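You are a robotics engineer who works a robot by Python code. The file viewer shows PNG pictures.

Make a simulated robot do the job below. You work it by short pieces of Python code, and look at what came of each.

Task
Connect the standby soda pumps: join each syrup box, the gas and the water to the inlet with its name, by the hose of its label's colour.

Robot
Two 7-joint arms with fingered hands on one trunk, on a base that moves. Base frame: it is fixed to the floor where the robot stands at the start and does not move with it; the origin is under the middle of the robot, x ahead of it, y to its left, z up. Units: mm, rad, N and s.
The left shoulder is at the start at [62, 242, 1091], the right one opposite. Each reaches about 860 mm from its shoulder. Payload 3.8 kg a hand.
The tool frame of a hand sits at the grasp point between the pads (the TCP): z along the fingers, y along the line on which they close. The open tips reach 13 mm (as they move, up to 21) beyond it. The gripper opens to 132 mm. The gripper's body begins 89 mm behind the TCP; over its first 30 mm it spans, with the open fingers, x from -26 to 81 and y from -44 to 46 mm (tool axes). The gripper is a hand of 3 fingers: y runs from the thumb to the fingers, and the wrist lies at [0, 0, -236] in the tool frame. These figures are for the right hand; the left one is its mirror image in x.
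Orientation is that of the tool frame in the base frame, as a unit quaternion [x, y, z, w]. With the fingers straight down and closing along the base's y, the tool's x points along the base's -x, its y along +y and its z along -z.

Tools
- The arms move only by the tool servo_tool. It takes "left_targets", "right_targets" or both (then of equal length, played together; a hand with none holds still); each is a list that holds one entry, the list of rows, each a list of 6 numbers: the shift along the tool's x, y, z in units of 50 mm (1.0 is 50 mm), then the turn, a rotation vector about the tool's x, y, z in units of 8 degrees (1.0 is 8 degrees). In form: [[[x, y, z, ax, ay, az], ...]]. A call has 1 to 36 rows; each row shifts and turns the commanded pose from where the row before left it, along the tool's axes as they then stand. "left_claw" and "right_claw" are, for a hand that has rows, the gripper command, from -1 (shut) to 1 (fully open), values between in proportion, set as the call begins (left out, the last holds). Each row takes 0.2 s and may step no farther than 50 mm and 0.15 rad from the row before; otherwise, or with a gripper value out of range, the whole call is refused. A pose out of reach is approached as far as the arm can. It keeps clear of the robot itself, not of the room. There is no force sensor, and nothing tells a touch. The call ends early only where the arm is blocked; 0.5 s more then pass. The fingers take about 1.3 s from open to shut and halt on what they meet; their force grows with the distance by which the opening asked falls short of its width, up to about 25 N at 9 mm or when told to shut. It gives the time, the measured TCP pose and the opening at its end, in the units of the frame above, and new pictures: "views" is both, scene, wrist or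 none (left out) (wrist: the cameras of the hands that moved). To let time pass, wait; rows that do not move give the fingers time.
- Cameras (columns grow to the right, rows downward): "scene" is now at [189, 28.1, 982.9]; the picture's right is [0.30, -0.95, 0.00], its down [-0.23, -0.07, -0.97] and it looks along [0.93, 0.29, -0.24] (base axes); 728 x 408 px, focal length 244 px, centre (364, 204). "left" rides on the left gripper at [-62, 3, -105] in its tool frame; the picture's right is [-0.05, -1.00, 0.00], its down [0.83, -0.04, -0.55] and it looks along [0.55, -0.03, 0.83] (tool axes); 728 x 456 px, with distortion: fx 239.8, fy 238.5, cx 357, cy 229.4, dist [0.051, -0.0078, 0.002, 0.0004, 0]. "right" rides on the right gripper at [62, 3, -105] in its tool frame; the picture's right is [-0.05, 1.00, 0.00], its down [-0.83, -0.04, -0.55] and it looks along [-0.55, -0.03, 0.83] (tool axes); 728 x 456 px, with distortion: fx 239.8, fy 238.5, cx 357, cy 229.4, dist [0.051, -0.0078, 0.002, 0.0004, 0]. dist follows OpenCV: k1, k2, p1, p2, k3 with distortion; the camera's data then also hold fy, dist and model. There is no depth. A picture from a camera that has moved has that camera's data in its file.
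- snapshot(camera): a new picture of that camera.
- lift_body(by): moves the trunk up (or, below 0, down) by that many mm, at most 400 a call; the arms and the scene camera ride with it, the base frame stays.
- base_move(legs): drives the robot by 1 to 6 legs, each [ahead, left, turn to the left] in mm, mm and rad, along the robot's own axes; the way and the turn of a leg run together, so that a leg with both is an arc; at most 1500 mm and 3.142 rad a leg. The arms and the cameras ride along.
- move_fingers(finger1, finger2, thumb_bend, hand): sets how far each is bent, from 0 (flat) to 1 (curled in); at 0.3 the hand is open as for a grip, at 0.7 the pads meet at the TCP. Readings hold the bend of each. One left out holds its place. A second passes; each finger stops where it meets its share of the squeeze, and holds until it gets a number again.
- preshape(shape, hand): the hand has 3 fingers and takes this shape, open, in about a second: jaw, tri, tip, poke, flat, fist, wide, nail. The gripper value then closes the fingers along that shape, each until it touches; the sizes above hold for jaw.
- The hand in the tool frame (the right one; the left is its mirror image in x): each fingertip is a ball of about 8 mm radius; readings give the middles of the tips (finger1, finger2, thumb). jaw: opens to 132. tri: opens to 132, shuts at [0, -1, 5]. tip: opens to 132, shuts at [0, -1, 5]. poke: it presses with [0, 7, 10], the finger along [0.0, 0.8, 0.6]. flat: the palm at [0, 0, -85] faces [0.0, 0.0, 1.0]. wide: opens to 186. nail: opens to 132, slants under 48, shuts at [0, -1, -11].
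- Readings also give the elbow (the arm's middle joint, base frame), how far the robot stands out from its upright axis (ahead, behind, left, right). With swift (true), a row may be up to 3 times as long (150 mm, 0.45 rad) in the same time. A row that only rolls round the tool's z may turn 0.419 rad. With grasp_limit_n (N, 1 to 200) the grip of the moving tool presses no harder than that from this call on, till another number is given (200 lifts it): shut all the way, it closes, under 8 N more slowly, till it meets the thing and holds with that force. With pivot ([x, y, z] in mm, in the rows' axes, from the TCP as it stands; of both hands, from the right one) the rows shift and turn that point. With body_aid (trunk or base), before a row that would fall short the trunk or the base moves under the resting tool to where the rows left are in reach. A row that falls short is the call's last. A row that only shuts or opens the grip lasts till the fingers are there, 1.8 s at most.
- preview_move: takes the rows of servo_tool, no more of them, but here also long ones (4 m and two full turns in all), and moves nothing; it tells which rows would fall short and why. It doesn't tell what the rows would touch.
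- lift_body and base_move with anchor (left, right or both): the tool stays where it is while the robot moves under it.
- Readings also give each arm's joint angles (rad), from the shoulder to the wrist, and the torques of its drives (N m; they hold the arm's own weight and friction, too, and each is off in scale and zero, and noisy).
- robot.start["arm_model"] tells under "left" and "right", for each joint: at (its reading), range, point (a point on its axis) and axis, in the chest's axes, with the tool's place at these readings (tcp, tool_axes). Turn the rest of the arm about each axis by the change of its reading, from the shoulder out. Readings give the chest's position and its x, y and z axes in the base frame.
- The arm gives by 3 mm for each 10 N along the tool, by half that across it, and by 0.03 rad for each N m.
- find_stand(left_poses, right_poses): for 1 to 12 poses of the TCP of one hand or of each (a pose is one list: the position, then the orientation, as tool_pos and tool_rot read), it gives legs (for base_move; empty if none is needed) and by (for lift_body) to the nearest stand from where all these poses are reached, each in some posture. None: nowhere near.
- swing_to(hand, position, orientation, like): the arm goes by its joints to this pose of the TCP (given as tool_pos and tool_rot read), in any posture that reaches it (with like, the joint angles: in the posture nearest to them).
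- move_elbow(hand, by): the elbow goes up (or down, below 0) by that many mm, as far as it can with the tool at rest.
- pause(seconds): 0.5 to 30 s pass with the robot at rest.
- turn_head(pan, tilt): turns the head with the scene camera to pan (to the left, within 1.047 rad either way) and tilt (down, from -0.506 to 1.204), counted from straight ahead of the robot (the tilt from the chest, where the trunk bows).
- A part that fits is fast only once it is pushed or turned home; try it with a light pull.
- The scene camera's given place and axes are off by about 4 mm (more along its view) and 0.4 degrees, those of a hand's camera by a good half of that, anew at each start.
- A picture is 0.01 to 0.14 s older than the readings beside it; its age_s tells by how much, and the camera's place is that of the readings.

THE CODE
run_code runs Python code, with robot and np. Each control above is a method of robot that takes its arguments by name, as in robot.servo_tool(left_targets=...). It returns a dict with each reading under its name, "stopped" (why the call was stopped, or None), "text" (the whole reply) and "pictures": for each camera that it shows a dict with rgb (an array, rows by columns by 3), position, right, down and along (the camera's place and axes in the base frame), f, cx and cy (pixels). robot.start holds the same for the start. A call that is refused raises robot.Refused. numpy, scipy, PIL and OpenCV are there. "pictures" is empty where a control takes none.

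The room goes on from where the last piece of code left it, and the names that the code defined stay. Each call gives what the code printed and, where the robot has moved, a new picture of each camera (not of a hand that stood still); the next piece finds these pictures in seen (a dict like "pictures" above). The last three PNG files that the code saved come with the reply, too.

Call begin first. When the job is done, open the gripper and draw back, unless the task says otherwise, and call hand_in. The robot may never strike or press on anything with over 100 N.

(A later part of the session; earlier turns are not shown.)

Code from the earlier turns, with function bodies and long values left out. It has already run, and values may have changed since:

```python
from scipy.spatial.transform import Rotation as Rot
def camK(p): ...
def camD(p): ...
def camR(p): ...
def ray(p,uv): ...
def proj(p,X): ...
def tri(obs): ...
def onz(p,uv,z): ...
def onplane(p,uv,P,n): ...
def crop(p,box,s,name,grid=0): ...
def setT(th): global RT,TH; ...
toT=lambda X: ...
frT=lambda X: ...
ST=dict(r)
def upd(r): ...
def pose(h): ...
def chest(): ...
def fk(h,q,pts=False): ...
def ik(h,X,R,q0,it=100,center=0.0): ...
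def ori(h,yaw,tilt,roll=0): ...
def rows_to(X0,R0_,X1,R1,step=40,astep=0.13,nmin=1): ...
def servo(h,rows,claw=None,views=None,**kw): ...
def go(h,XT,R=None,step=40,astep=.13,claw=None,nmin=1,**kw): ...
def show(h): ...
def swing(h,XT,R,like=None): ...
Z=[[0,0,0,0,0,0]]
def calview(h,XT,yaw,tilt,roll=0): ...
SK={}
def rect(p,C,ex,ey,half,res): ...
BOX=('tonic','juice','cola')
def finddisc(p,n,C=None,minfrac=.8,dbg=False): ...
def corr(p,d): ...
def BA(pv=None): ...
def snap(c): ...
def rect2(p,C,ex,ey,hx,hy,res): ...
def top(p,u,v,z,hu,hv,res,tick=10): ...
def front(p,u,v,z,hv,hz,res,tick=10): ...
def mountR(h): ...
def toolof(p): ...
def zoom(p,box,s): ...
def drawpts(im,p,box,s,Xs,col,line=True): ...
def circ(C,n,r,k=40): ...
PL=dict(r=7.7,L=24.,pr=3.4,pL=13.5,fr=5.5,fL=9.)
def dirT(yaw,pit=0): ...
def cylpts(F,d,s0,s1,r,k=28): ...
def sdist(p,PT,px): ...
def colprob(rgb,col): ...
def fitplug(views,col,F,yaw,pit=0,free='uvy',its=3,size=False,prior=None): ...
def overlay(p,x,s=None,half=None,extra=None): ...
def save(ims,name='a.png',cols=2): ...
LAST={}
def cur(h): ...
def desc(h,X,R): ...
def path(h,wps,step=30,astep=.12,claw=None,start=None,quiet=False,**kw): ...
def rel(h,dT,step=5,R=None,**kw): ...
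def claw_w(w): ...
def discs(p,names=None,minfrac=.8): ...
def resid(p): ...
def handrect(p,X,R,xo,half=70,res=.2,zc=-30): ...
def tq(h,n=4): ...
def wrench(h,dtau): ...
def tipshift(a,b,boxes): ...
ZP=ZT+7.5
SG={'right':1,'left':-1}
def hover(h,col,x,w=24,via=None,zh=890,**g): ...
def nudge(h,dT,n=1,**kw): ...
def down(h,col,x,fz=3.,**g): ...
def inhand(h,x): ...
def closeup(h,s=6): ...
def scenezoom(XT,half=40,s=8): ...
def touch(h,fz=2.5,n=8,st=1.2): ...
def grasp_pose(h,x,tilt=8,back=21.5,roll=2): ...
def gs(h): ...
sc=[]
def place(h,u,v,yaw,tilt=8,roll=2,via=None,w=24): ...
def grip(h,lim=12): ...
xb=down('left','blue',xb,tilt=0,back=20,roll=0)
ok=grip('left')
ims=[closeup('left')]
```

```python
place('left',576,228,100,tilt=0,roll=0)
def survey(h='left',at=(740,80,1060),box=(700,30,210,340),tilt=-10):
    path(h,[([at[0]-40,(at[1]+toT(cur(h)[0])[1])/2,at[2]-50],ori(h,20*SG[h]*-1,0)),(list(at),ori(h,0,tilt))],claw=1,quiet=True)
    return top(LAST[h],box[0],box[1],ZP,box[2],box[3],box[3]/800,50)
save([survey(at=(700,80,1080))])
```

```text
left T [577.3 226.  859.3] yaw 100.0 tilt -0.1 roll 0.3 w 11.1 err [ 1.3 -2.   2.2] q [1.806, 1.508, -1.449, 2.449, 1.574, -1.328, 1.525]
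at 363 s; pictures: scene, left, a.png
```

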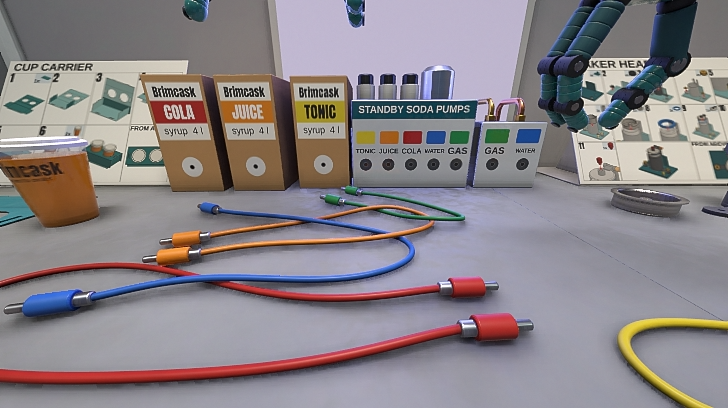

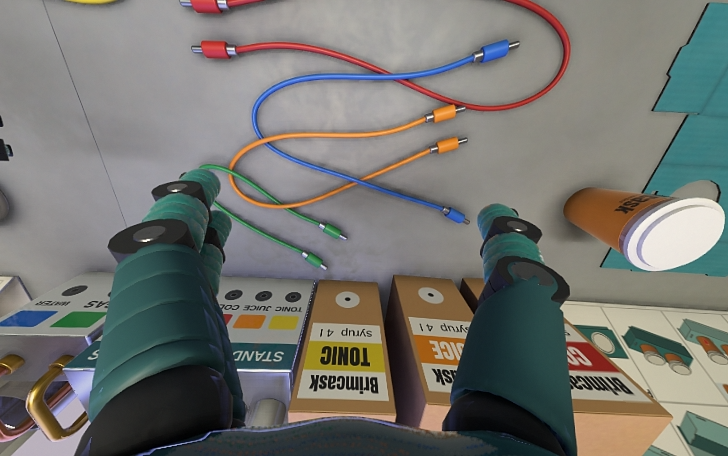

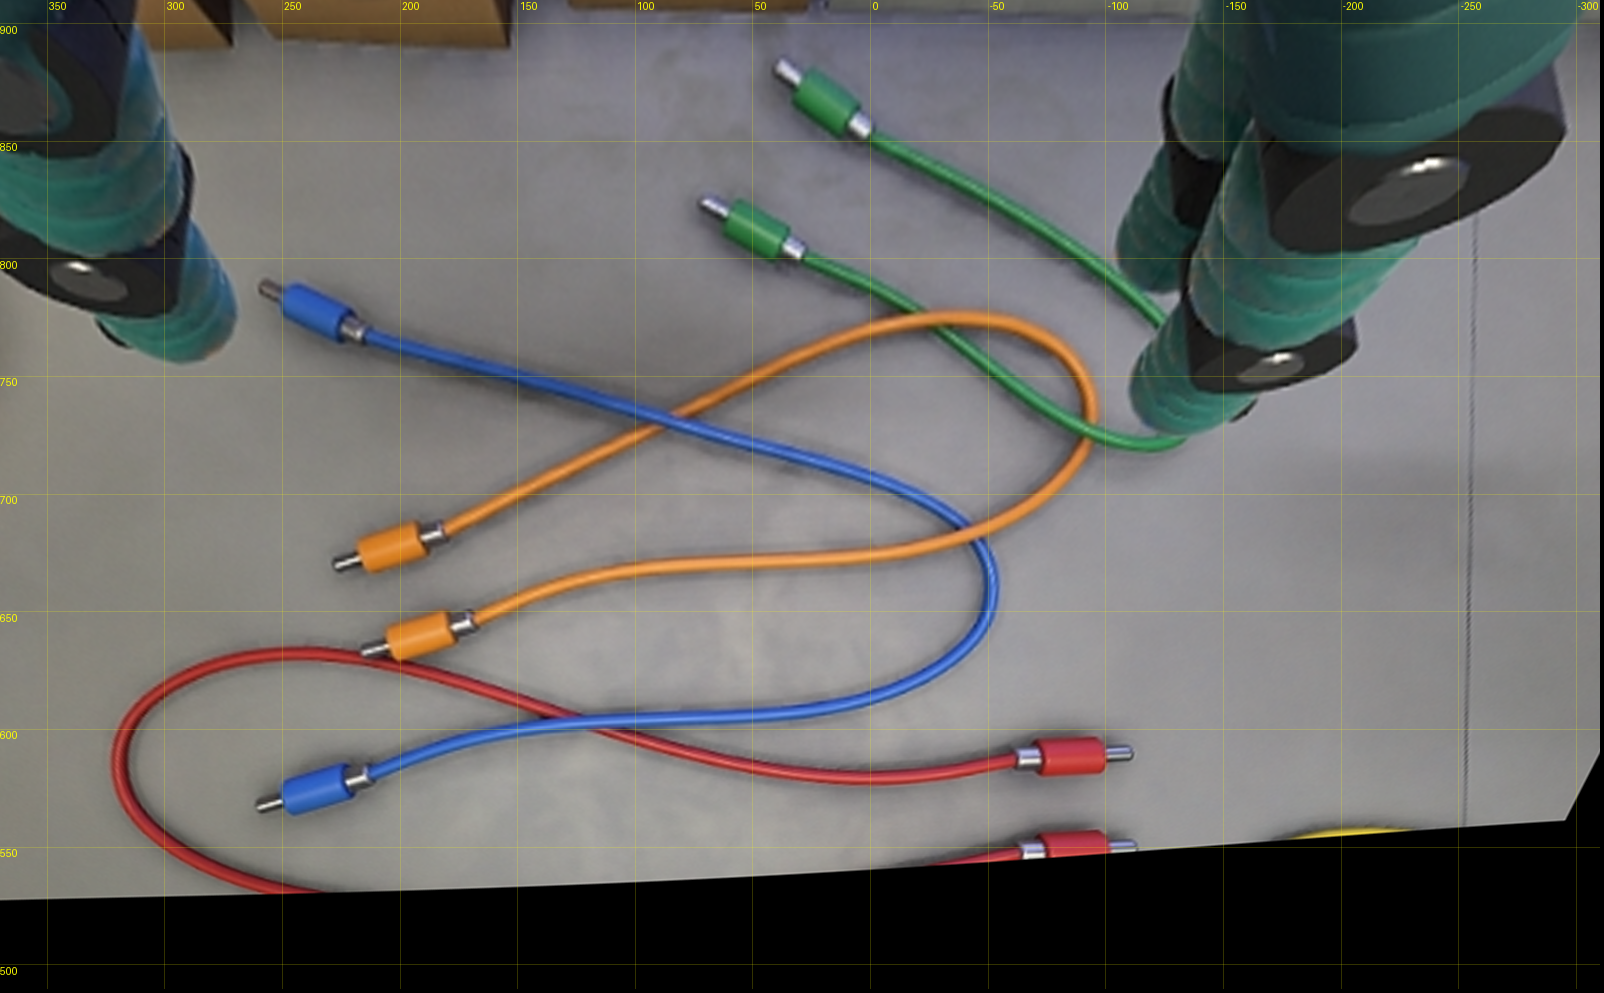

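```python
xg=fitplug([LAST['left']],'green',[874,30,ZP],52);print(xg)
path('left',[([660,230,1040],ori('left',0,10))],claw=claw_w(24),quiet=True)
X,R=grasp_pose('right',xg,roll=0);print(X)
path('right',[([780,-60,960],ori('right',35,8)),([X[0]-15,X[1],930],R),([X[0]-12,X[1],890],R,10)],claw=claw_w(23))
xg=fitplug([LAST['right']],'green',xg[:3],xg[3]);print(xg)
save([overlay(LAST['right'],xg)])
```

```text
[871.504  29.186 848.9    55.938   0.      7.5    26.   ]
[859.111  10.856 856.021]
right T [846.1  12.1 890.3] yaw 55.8 tilt 7.8 roll 0.5 w 22.9 err [-1.   1.3  0.3] q [1.899, 0.51, -1.145, 1.073, 1.477, -1.532, -1.588]
[874.16   28.894 848.9    52.414   0.      7.5    26.   ]
at 370 s; pictures: scene, right, left, a.png
```

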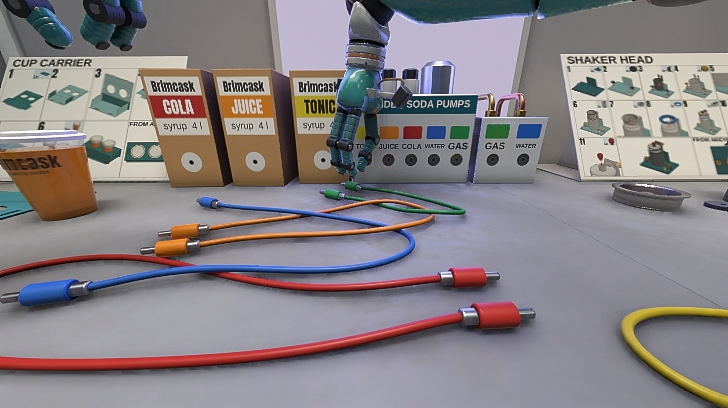

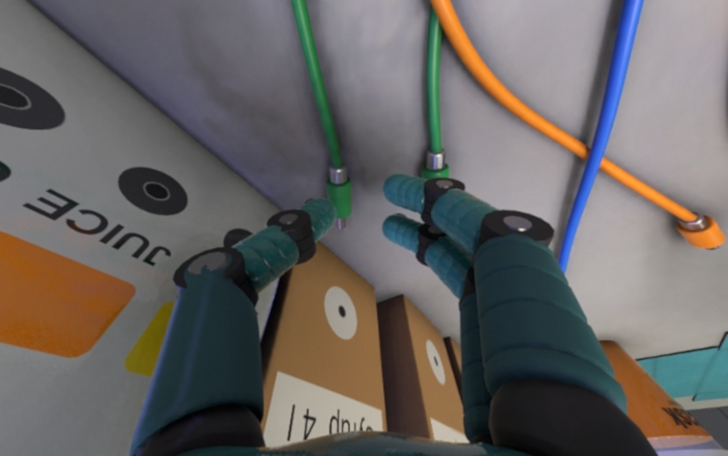

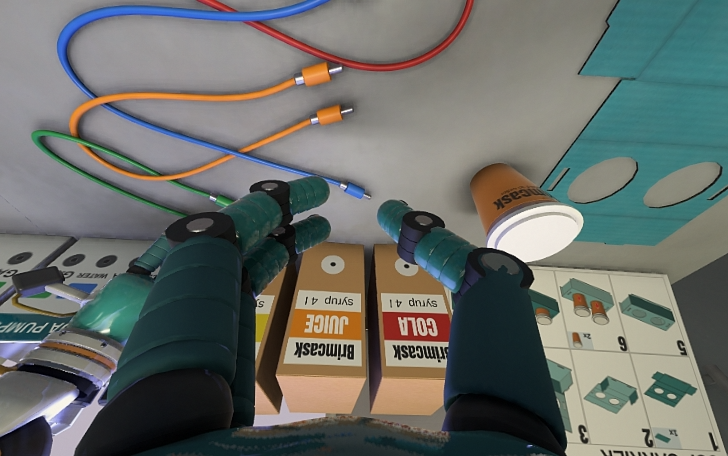

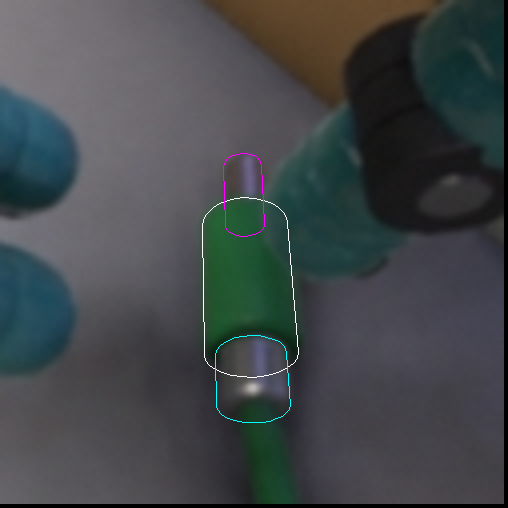

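```python
def down2(h,x,fz=3.,**g):
    X,R=grasp_pose(h,x,**g)
    path(h,[([X[0],X[1],X[2]+22],R,5)],quiet=True)
    path(h,[(X+[0,0,4],R,4)],start=toolof(LAST[h]),quiet=True)
    t0=tq(h)
    for i in range(7):
        Xc,Rc=nudge(h,[0,0,-1.5]);F=wrench(h,tq(h,3)-t0);print('  z %.1f'%toT(Xc)[2],F.round(1))
        if F[2]>fz:break
    print(desc(h,Xc,Rc),'target',X.round(1))
down2('right',[875.3,27.6,ZP,48,0],roll=1)
ims=[closeup('right')];xg=fitplug([LAST['right']],'green',xg[:3],xg[3]);print(xg,inhand('right',xg))
save(ims)
```

```text
z 857.7 [-0.2 -0.   0.1]
  z 856.9 [0.1 0.5 2.4]
  z 856.5 [-0.   0.3  5.5]
right T [862.1  12.1 856.5] yaw 47.5 tilt 8.4 roll 1.2 w 22.6 target [860.6  11.1 855.7]
[874.511  29.898 848.9    52.831   0.      7.5    26.   ] (array([-20.207,   2.635,  10.717]), array([-0.985,  0.09 ,  0.148]))
at 383 s; pictures: scene, right, a.png
```

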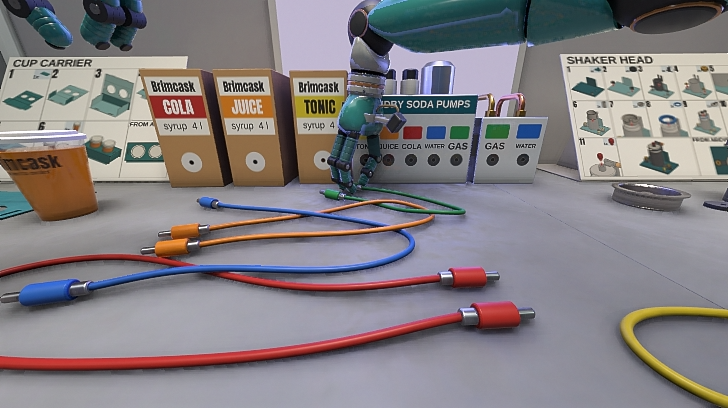

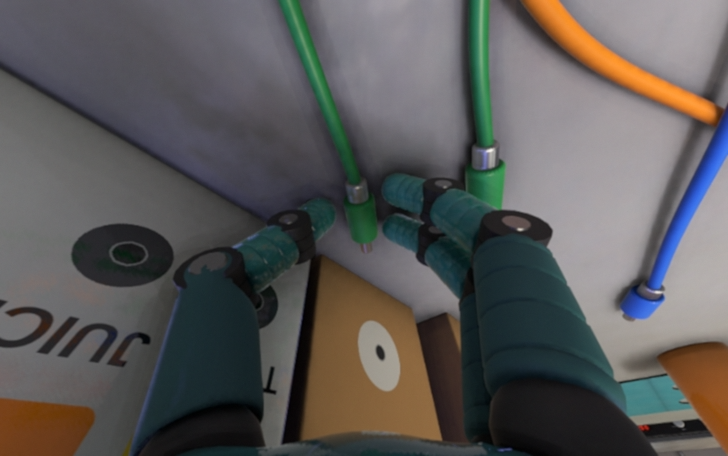

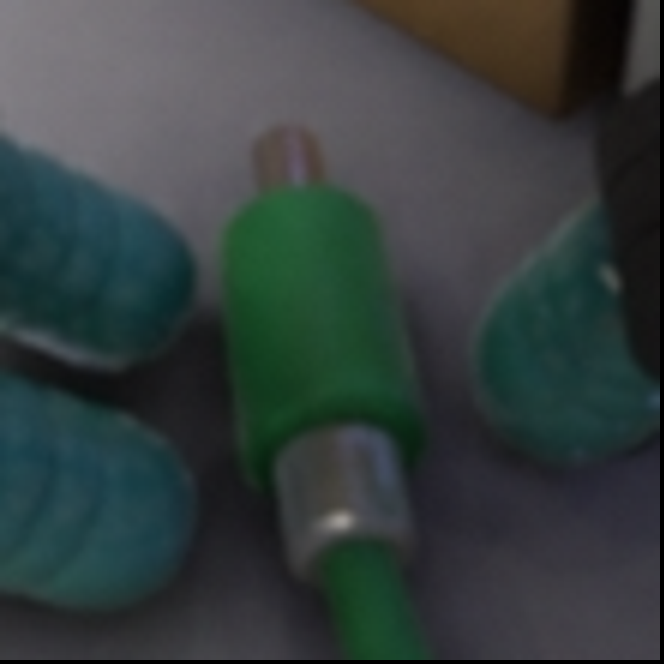

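```python
ok=grip('right');ims=[closeup('right')]
def carry(h,wps,step=12):
    ims=[]
    for X,yaw,*t in wps:
        path(h,[(X,ori(h,yaw,t[0] if t else 8),step)],astep=.08,quiet=True);print(desc(h,*toolof(LAST[h])),gs(h)[1]);ims.append(closeup(h,4))
        if ST[h+'_gripper_width']<8:print('LOST');break
    return ims
ims+=carry('right',[([845,0,895],48),([840,-60,905],30),([838,-120,905],15)])
save(ims,cols=4)
```

```text
grip ('w 11.2', array([ 10.4,  12. , -13.8]), array([3.6, 5.3, 4.1]), [0.69, 0.68, 0.66]) -> ('w 11.4', array([ 10.4,  12. , -13.8]), array([3.6, 5.3, 4.1]), [0.69, 0.68, 0.66])
right T [845.7   1.1 895.1] yaw 47.8 tilt 7.8 roll 0.1 w 11.3 [ 10.4  12.  -13.8]
right T [838.8 -62.5 905.6] yaw 30.2 tilt 7.7 roll 0.2 w 11.3 [ 10.4  12.  -13.8]
right T [ 839.4 -118.6  904.3] yaw 15.2 tilt 8.3 roll -0.3 w 11.3 [ 10.4  12.  -13.8]
at 393 s; pictures: scene, right, a.png
```

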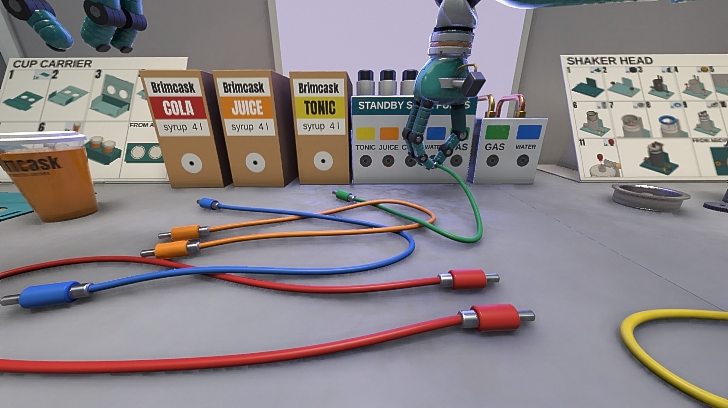

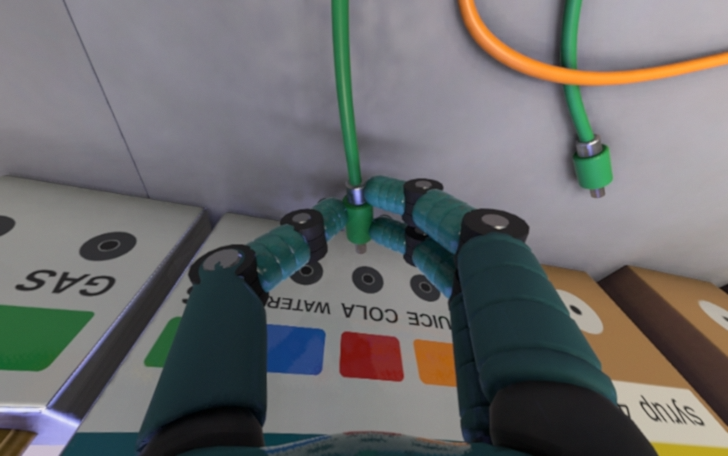

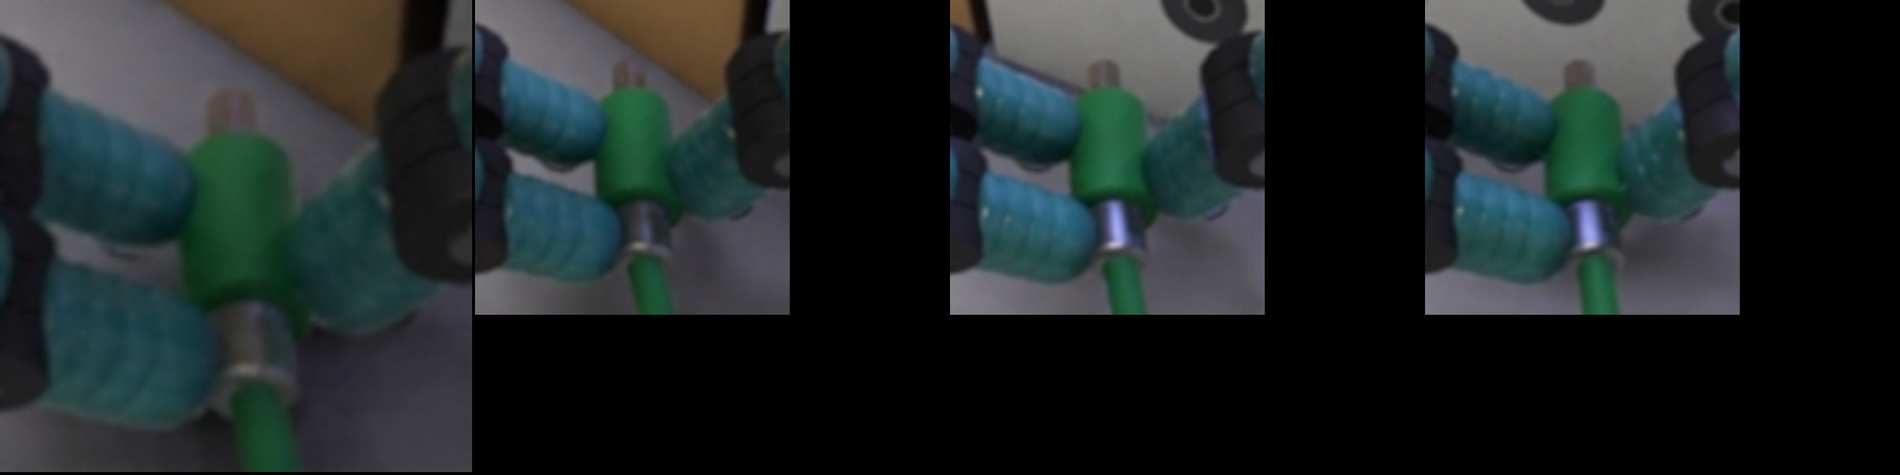

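```python
IH={'right':(np.array([-20.2,1.0,10.5]),np.array([-0.988,0.03,0.148]))}
def xfrom(h,p=None):
    X,R=toolof(p or LAST[h]);F=toT(X+R@IH[h][0]);d=toT(R@IH[h][1]);d/=np.linalg.norm(d)
    return np.r_[F,np.degrees(np.arctan2(d[1],d[0])),np.degrees(np.arcsin(d[2]))]
def refit(h,col,prior=(.7,.7,.7,2,.7)):
    x=fitplug([LAST[h]],col,xfrom(h)[:3],*xfrom(h)[3:5],free='uvzyp',prior=prior);IH[h]=inhand(h,x);print('in hand',IH[h][0].round(1),IH[h][1].round(3));return x[:5]
def hole(h,n,minfrac=.55):
    uv=finddisc(LAST[h],n,minfrac=minfrac)
    if uv is None:print('no disc');return SK[n].copy()
    return toT(onplane(LAST[h],uv,frT(SK[n]),frT([1,0,0])))
YAW={n:-0.93 for n in SK}
def status(h,n):
    x=xfrom(h);H=hole(h,n);tip=x[:3]+dirT(x[3],x[4])*PL['pL'];a=dirT(YAW[n]);e=tip-H;ax=e@a;lat=e-ax*a
    print(n,'depth %.1f  dv %.1f dz %.1f  yaw %.1f pitch %.1f  hole-SK'%(ax,lat[1],lat[2],x[3]-YAW[n],x[4]),(H-SK[n]).round(1));return x,H,ax,lat
def ov(h,n,x,H,half=50):
    a=dirT(YAW[n]);return overlay(LAST[h],x,half=half,s=8,extra=[circ(H,a,4.2),circ(H,a,19 if n in BOX else 12)])
def pose_for(h,n,depth,H=None,off=(0,0)):
    H=SK[n] if H is None else H
    X,R=toolof(LAST[h]);d=R@IH[h][1];d/=np.linalg.norm(d);a=frT(dirT(YAW[n]));ax=np.cross(d,a)
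    R2=Rot.from_rotvec(ax/max(np.linalg.norm(ax),1e-9)*np.arccos(np.clip(d@a,-1,1))).as_matrix()@R
    F=frT(H+np.array([0,off[0],off[1]]))+a*(depth-PL['pL'])
    return toT(F-R2@IH[h][0]),R2
ims=carry('right',[([840,-190,902],3),([850,-260,899],-1)])
x=refit('right','green');x,H,ax,lat=status('right','gas')
save([ov('right','gas',x,H)])
```

```text
right T [ 839.6 -190.5  902.6] yaw 2.9 tilt 7.6 roll -0.1 w 11.3 [ 10.4  12.  -13.8]
right T [ 851.7 -260.1  897.9] yaw -0.7 tilt 8.3 roll -0.1 w 11.3 [  9.8  12.  -13.8]
in hand [-20.4  -0.9  11.2] [-0.989 -0.006  0.149]
gas depth -18.2  dv -3.3 dz -1.8  yaw -0.2 pitch -0.3  hole-SK [-0.   1.4 -0. ]
at 398 s; pictures: scene, right, a.png
```

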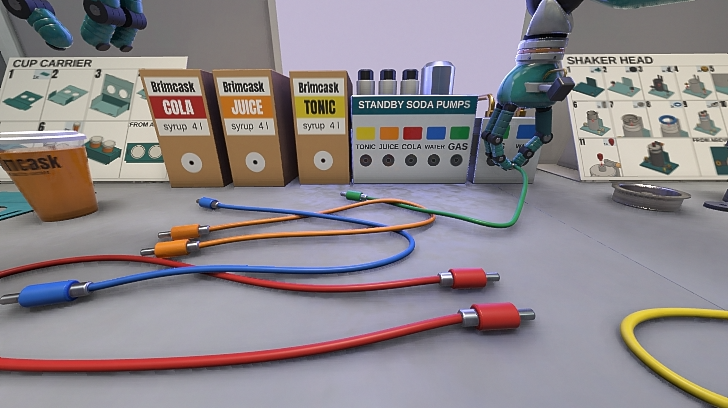

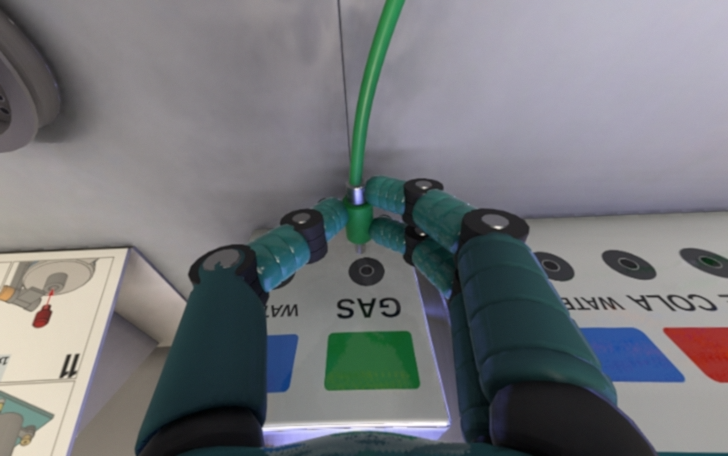

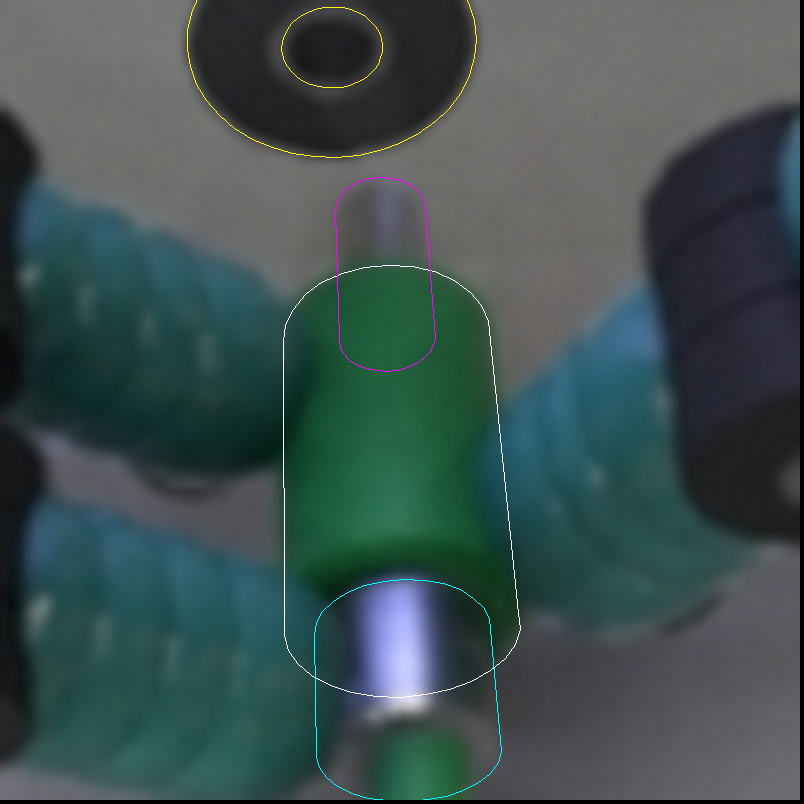

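```python
cur('right');print(gs('right'))
def align(h,n,col,depth=-3,tol=.35,its=5,off=(0,0),rot=True):
    x,H,ax,lat=status(h,n)
    if rot:
        X,R=pose_for(h,n,min(depth-2,-5),H,off);path(h,[(X,R,4)],astep=.04,start=toolof(LAST[h]),quiet=True);refit(h,col)
    for i in range(its):
        x,H,ax,lat=status(h,n);e=np.array([0,off[0],off[1]])-lat
        if np.abs(e[1:]).max()<tol and abs(ax-depth)<1.2:break
        nudge(h,dirT(YAW[n])*(depth-ax)+e,max(1,int(abs(depth-ax)/3)))
    else:x,H,ax,lat=status(h,n)
    return x,H,ax,lat
x,H,ax,lat=align('right','gas','green')
save([ov('right','gas',x,H),closeup('right',7),scenezoom(SK['gas'],30,12)],cols=3)
```

```text
('w 11.3', array([  9.8,  12. , -13.8]), array([5.5, 5.3, 4.1]), [0.69, 0.68, 0.66])
gas depth -18.2  dv -3.3 dz -1.8  yaw -0.2 pitch -0.3  hole-SK [-0.   1.4 -0. ]
in hand [-20.7  -0.8  11.5] [-0.988 -0.005  0.152]
gas depth -5.0  dv 0.9 dz 1.0  yaw -0.3 pitch -0.0  hole-SK [-0.   0.2 -1.3]
gas depth -2.7  dv 1.0 dz -0.2  yaw -0.3 pitch 0.1  hole-SK [-0.  -0.1 -0.6]
gas depth -2.8  dv -0.1 dz -0.2  yaw -0.2 pitch -0.0  hole-SK [-0.  -0.2 -0.7]
at 402 s; pictures: scene, right, a.png
```

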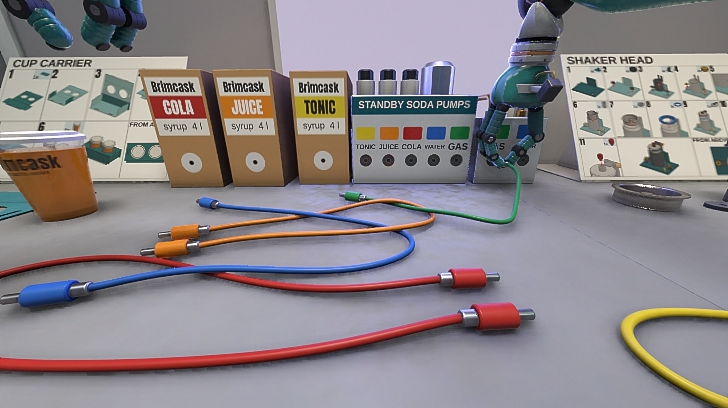

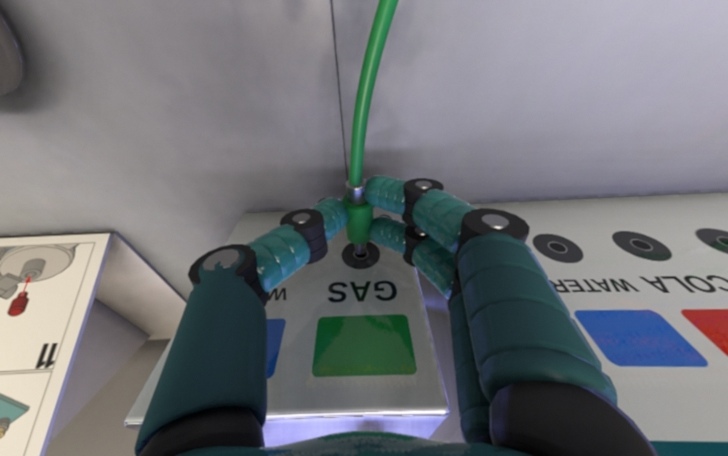

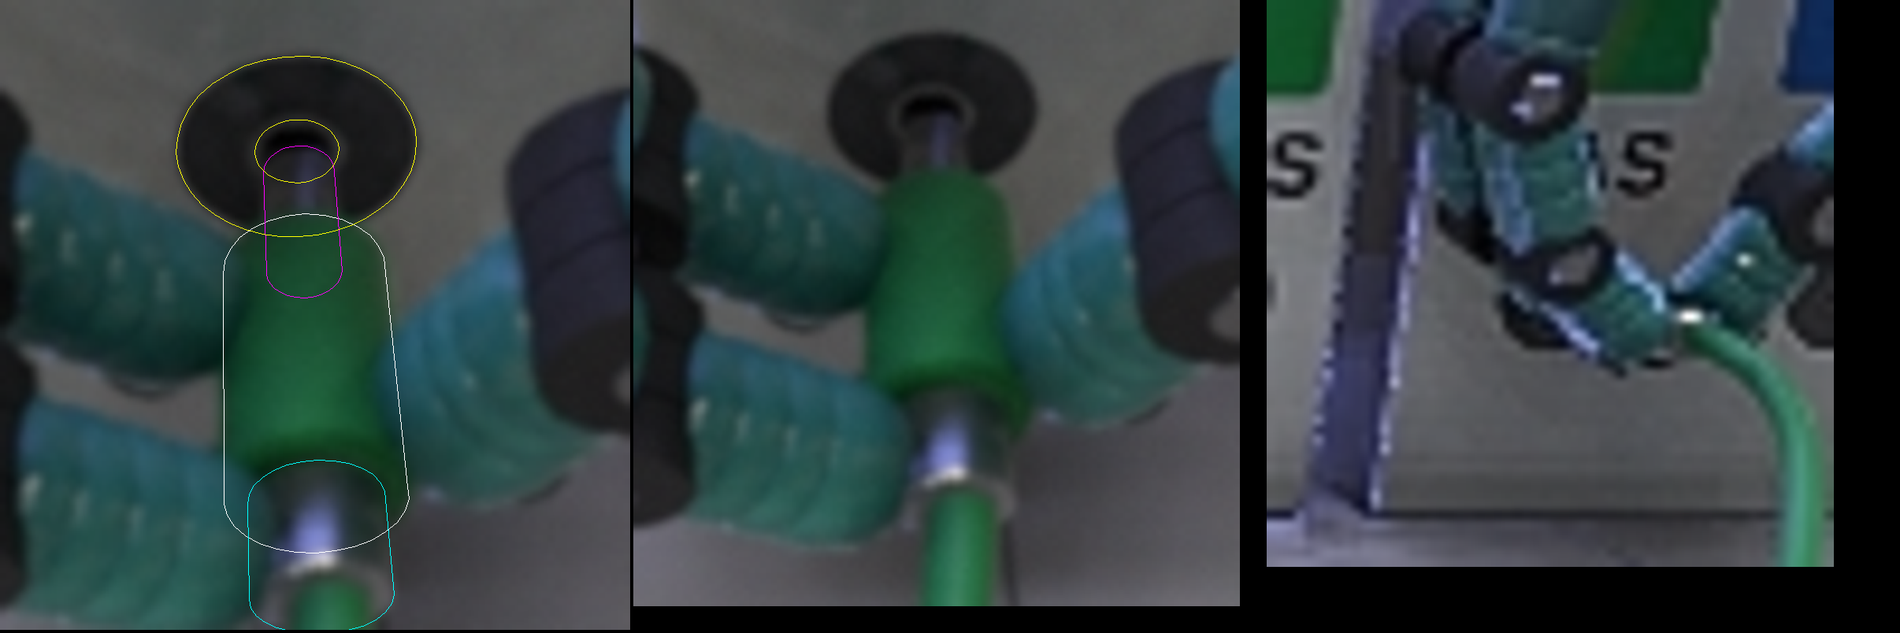

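```python
def push(h,n,steps,st=1.5,fmax=8,t0=None):
    ims=[];t0=tq(h) if t0 is None else t0
    for i in range(steps):
        X,R=nudge(h,dirT(YAW[n])*st);F=wrench(h,tq(h,3)-t0);x=xfrom(h);e=x[:3]+dirT(x[3],x[4])*PL['pL']-SK[n]
        print('  e',e.round(1),'F',F.round(1),'w',ST[h+'_gripper_width']);ims.append(np.array(zoom(LAST[h],(325,175,395,280),4))[::-1,::-1])
        if np.linalg.norm(F)>fmax:break
    return ims,t0
ims,t0=push('right','gas',7)
save(ims,cols=6)
```

```text
e [-1.3 -0.2  0.4] F [-0.1  0.2 -0.1] w 10.7
  e [-0.9 -0.2 -0.4] F [0.1 0.1 0. ] w 10.7
  e [ 1.  -1.9  0.4] F [-0.8  0.2 -0.1] w 10.7
  e [ 2.8 -0.3  1.5] F [-1.   0.3 -0.4] w 10.6
  e [ 3.4 -1.5  1.7] F [-2.1  0.3 -0.2] w 10.6
  e [ 4.5 -1.1 -0.6] F [-4.   0.6  0.6] w 10.6
  e [ 5.1 -0.5  1.1] F [-5.   0.6  0.6] w 10.6
at 422 s; pictures: scene, right, a.png
```

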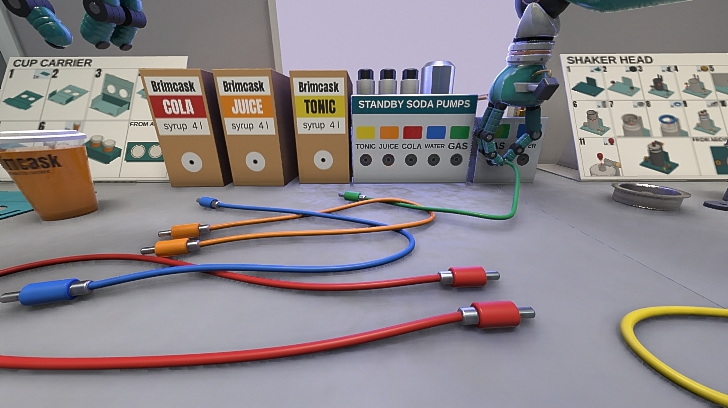

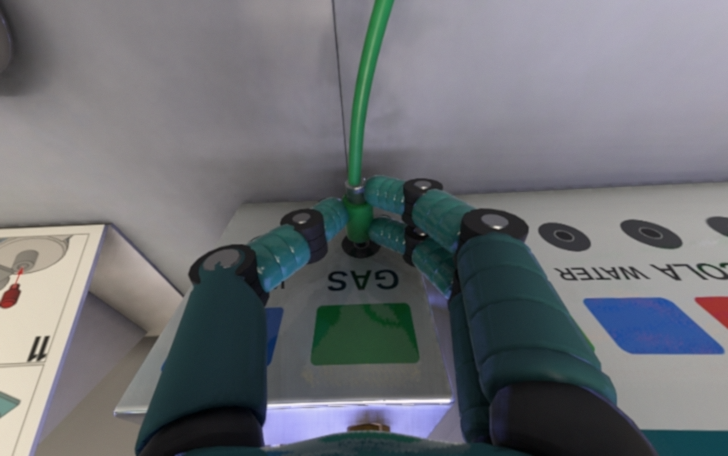

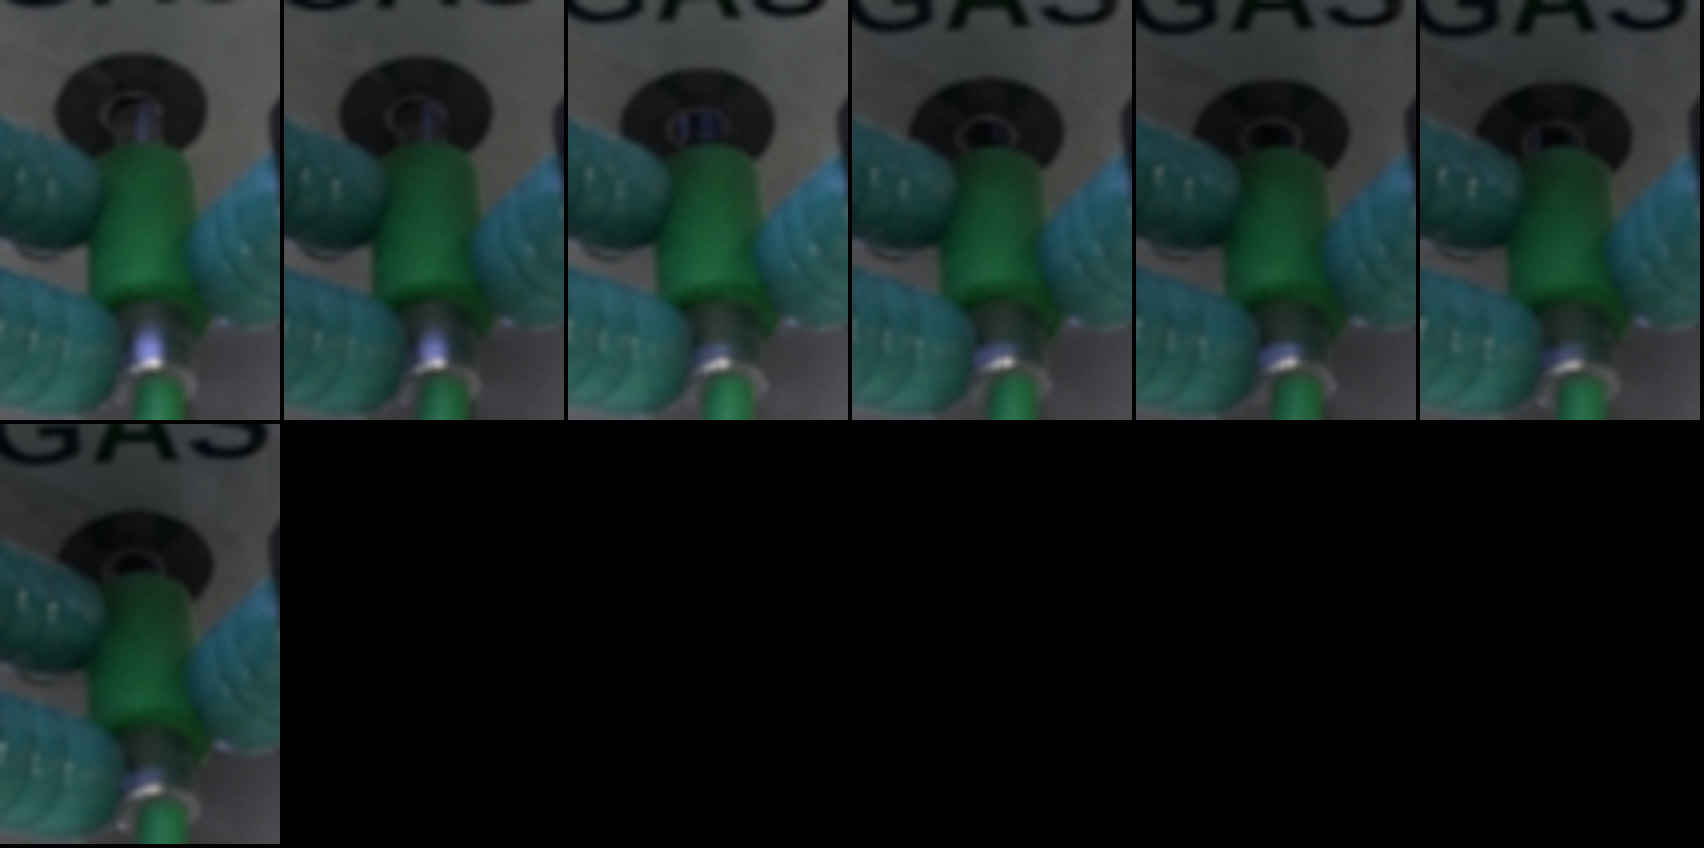

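```python
servo('right',Z,claw=-1,grasp_limit_n=16)
ims,t0=push('right','gas',8,fmax=13,t0=t0)
save(ims,cols=6)
```

```text
e [ 7.1 -0.6  1.4] F [-4.4  0.8 -0. ] w 10.0
  e [ 7.2 -0.5  1.4] F [-6.   0.7 -0.1] w 10.0
  e [ 8.5 -1.6  0.8] F [-7.3  0.9  0.4] w 10.0
  e [ 9.7 -0.4  2.1] F [-9.8  1.6  0.2] w 9.9
  e [11.3 -0.8  0.4] F [-12.7   1.8   0.2] w 9.9
  e [11.1 -1.   1. ] F [-11.4   1.5   0.4] w 9.8
  e [13.3 -0.5 -0. ] F [-9.8  1.8  0.8] w 10.5
  e [14.9 -0.8 -0.1] F [-10.7   1.8   0.5] w 10.5
at 442 s; pictures: scene, right, a.png
```

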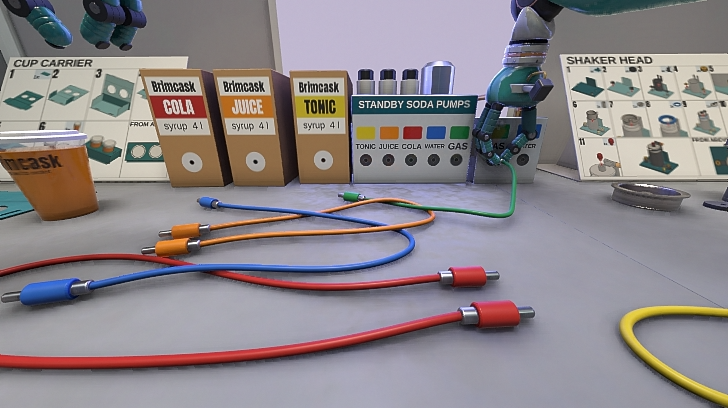

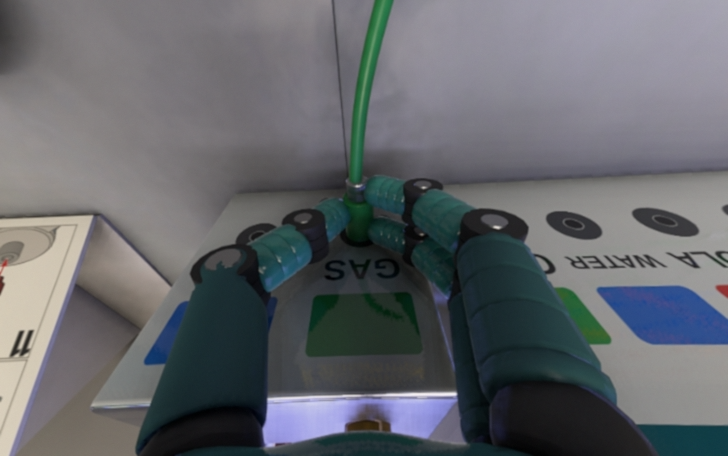

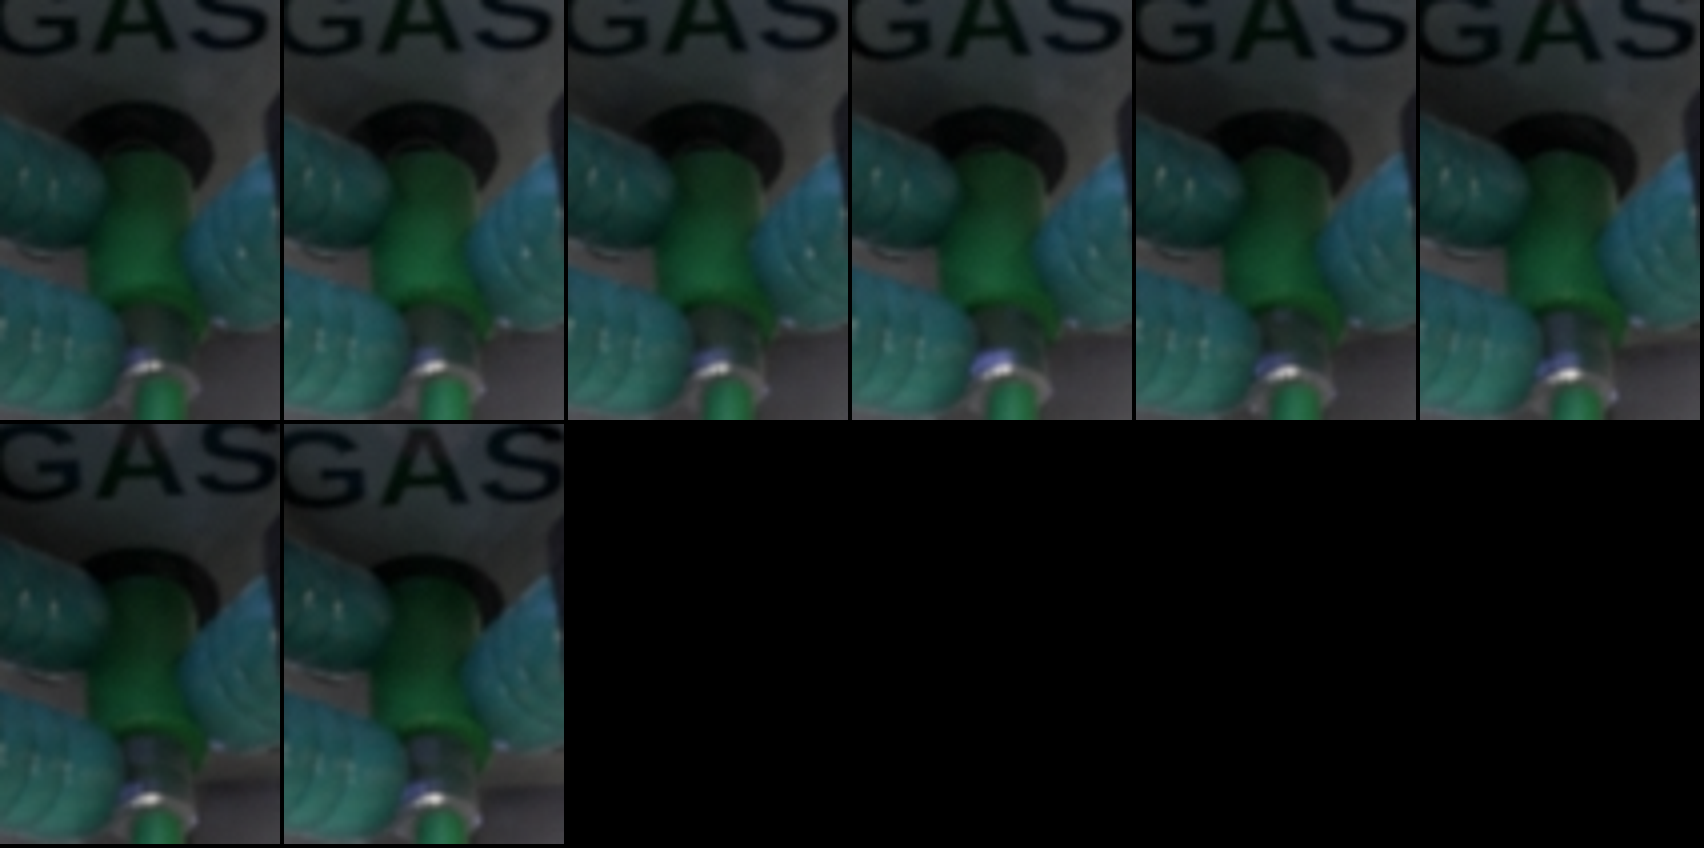

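```python
ims,t0=push('right','gas',4,st=1.3,fmax=16,t0=t0)
save(ims,cols=6)
```

```text
e [15.2 -0.8 -0.1] F [-11.3   1.9  -0.1] w 10.5
  e [15.7  0.4 -0.1] F [-15.7   2.3  -0.1] w 10.5
  e [15.9  0.5 -0. ] F [-16.7   2.2   0.2] w 10.2
at 450 s; pictures: scene, a.png
```

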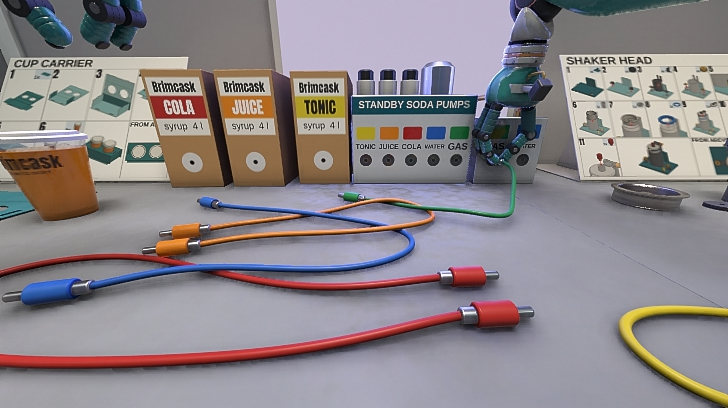

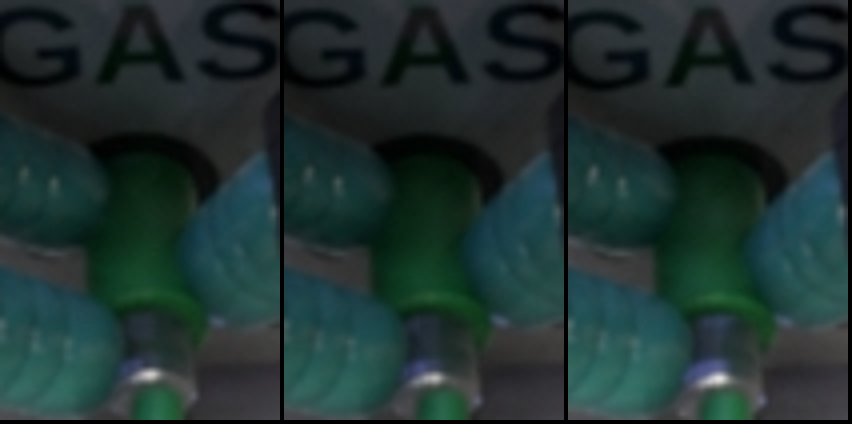

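```python
def ease(h,n,t0,pull=3.):
    a=dirT(YAW[n])
    for i in range(12):
        F=wrench(h,tq(h,3)-t0);e=xfrom(h)[:3]+a*PL['pL']-SK[n];print('  e',e.round(1),'F',F.round(1))
        if F[0]>pull-.7:break
        nudge(h,-a*float(np.clip((pull-F[0])/3.5,.6,2.5)))
    nudge(h,a*1.2)
def release(h,n,w=21):
    servo(h,Z*3,claw=claw_w(w));upd(robot.pause(seconds=.6));cur(h);print(gs(h))
    nudge(h,[-3,0,6],2);nudge(h,[-10,0,24],4);nudge(h,[-25,0,10],3)
ease('right','gas',t0)
im1=closeup('right')
release('right','gas')
def seated(h,n,col,p=None):
    p=p or LAST[h];uv=finddisc(p,n,minfrac=.4);q=p
    H=SK[n] if uv is None else toT(onplane(p,uv,frT(SK[n]),frT([1,0,0])))
    x=fitplug([p],col,H,YAW[n],0,free='uv');print(n,'disc',uv is not None,'front face - socket',(x[:3]-H).round(1))
    a=dirT(YAW[n]);return overlay(p,np.r_[H,YAW[n],0],extra=[circ(H,a,19 if n in BOX else 12)])
save([im1,seated('right','gas','green'),scenezoom(SK['gas'],30,10)],cols=3)
```

```text
e [15.9  0.5  0.1] F [-16.7   2.    0. ]
  e [15.6  0.5 -1.6] F [-12.2   2.   -0.1]
  e [15.5  0.4 -1.6] F [-8.9  2.  -0.2]
  e [15.6 -1.4  1.5] F [-2.3  1.7 -0.4]
  e [15.3 -1.6  1.4] F [ 1.3  1.7 -0.4]
  e [15.2 -1.8  1.5] F [ 1.3  1.8 -0.4]
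  e [13.5  1.   3.7] F [-0.4  1.2  4.4]
  e [12.1 -0.7  3.4] F [1.  0.7 4.4]
  e [13.  -2.6  3.9] F [1.2 0.6 4.3]
  e [12.9 -2.6  3.9] F [1.4 0.7 4.3]
  e [12.6 -2.6  3.6] F [1.6 0.8 5.3]
  e [ 9.6 -0.4  3.3] F [1.1 1.  3.8]
('w 21.4', array([ 19.1,  18.8, -20.2]), array([5.2, 4.6, 4.1]), [0.64, 0.64, 0.64])
gas disc True front face - socket [0.1 0.1 0. ]
at 486 s; pictures: scene, right, a.png
```

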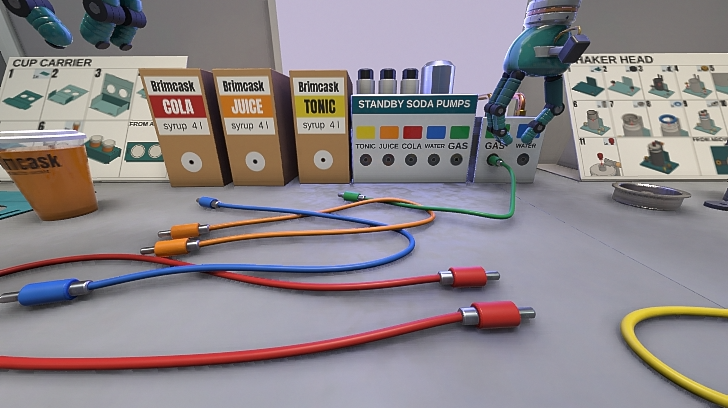

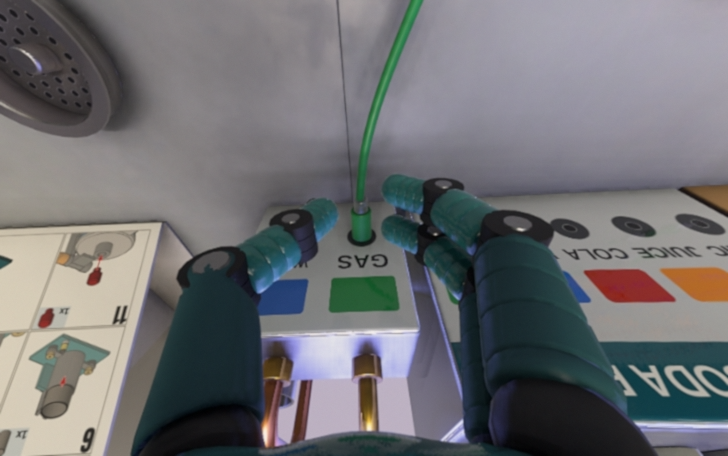

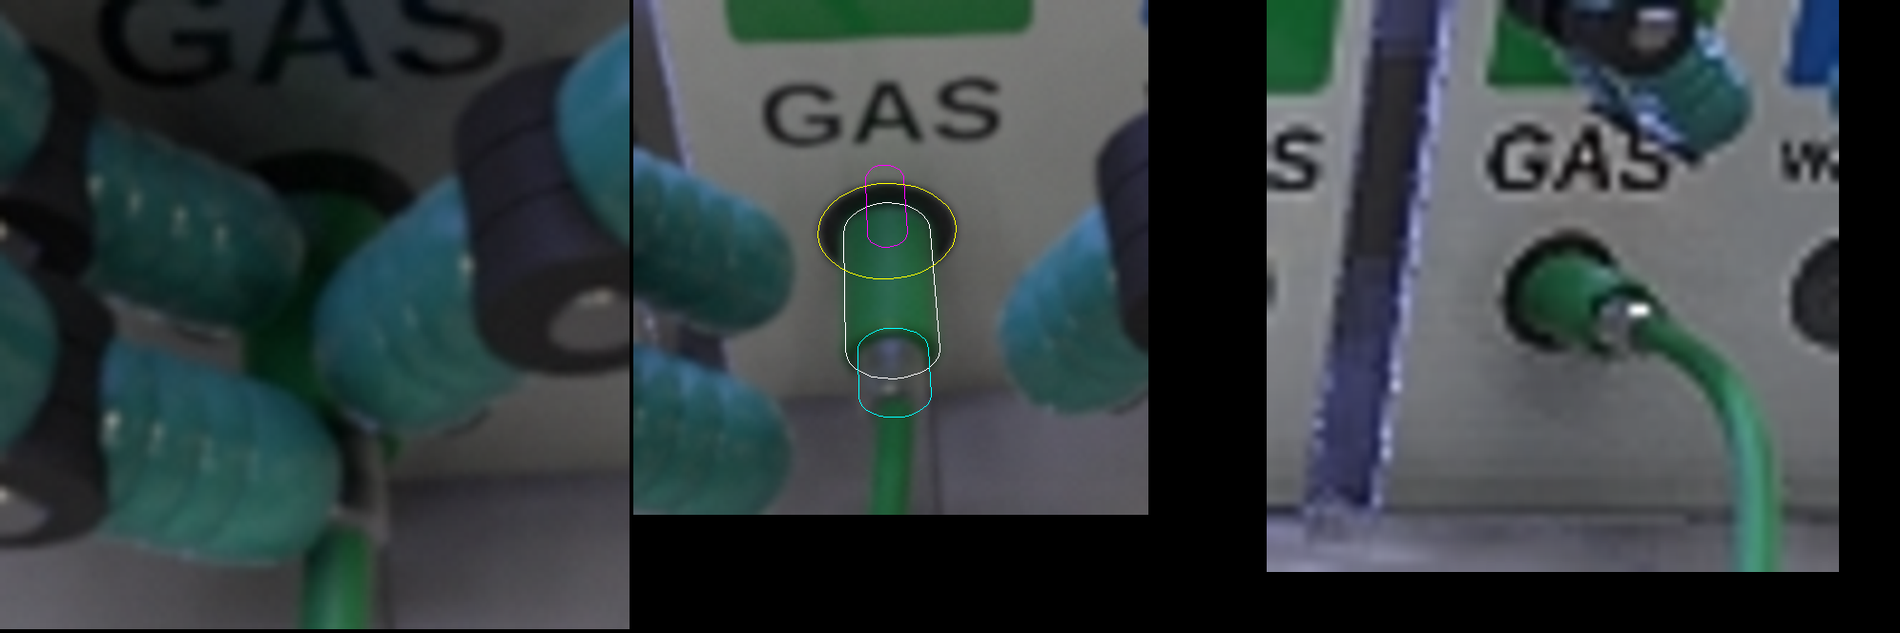

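```python
path('right',[([780,-270,960],ori('right',0,8)),([680,-260,1000],ori('right',0,10))],quiet=True)
save([survey(at=(700,20,1080),box=(720,0,200,330))])
```

```text
at 491 s; pictures: scene, right, left, a.png
```

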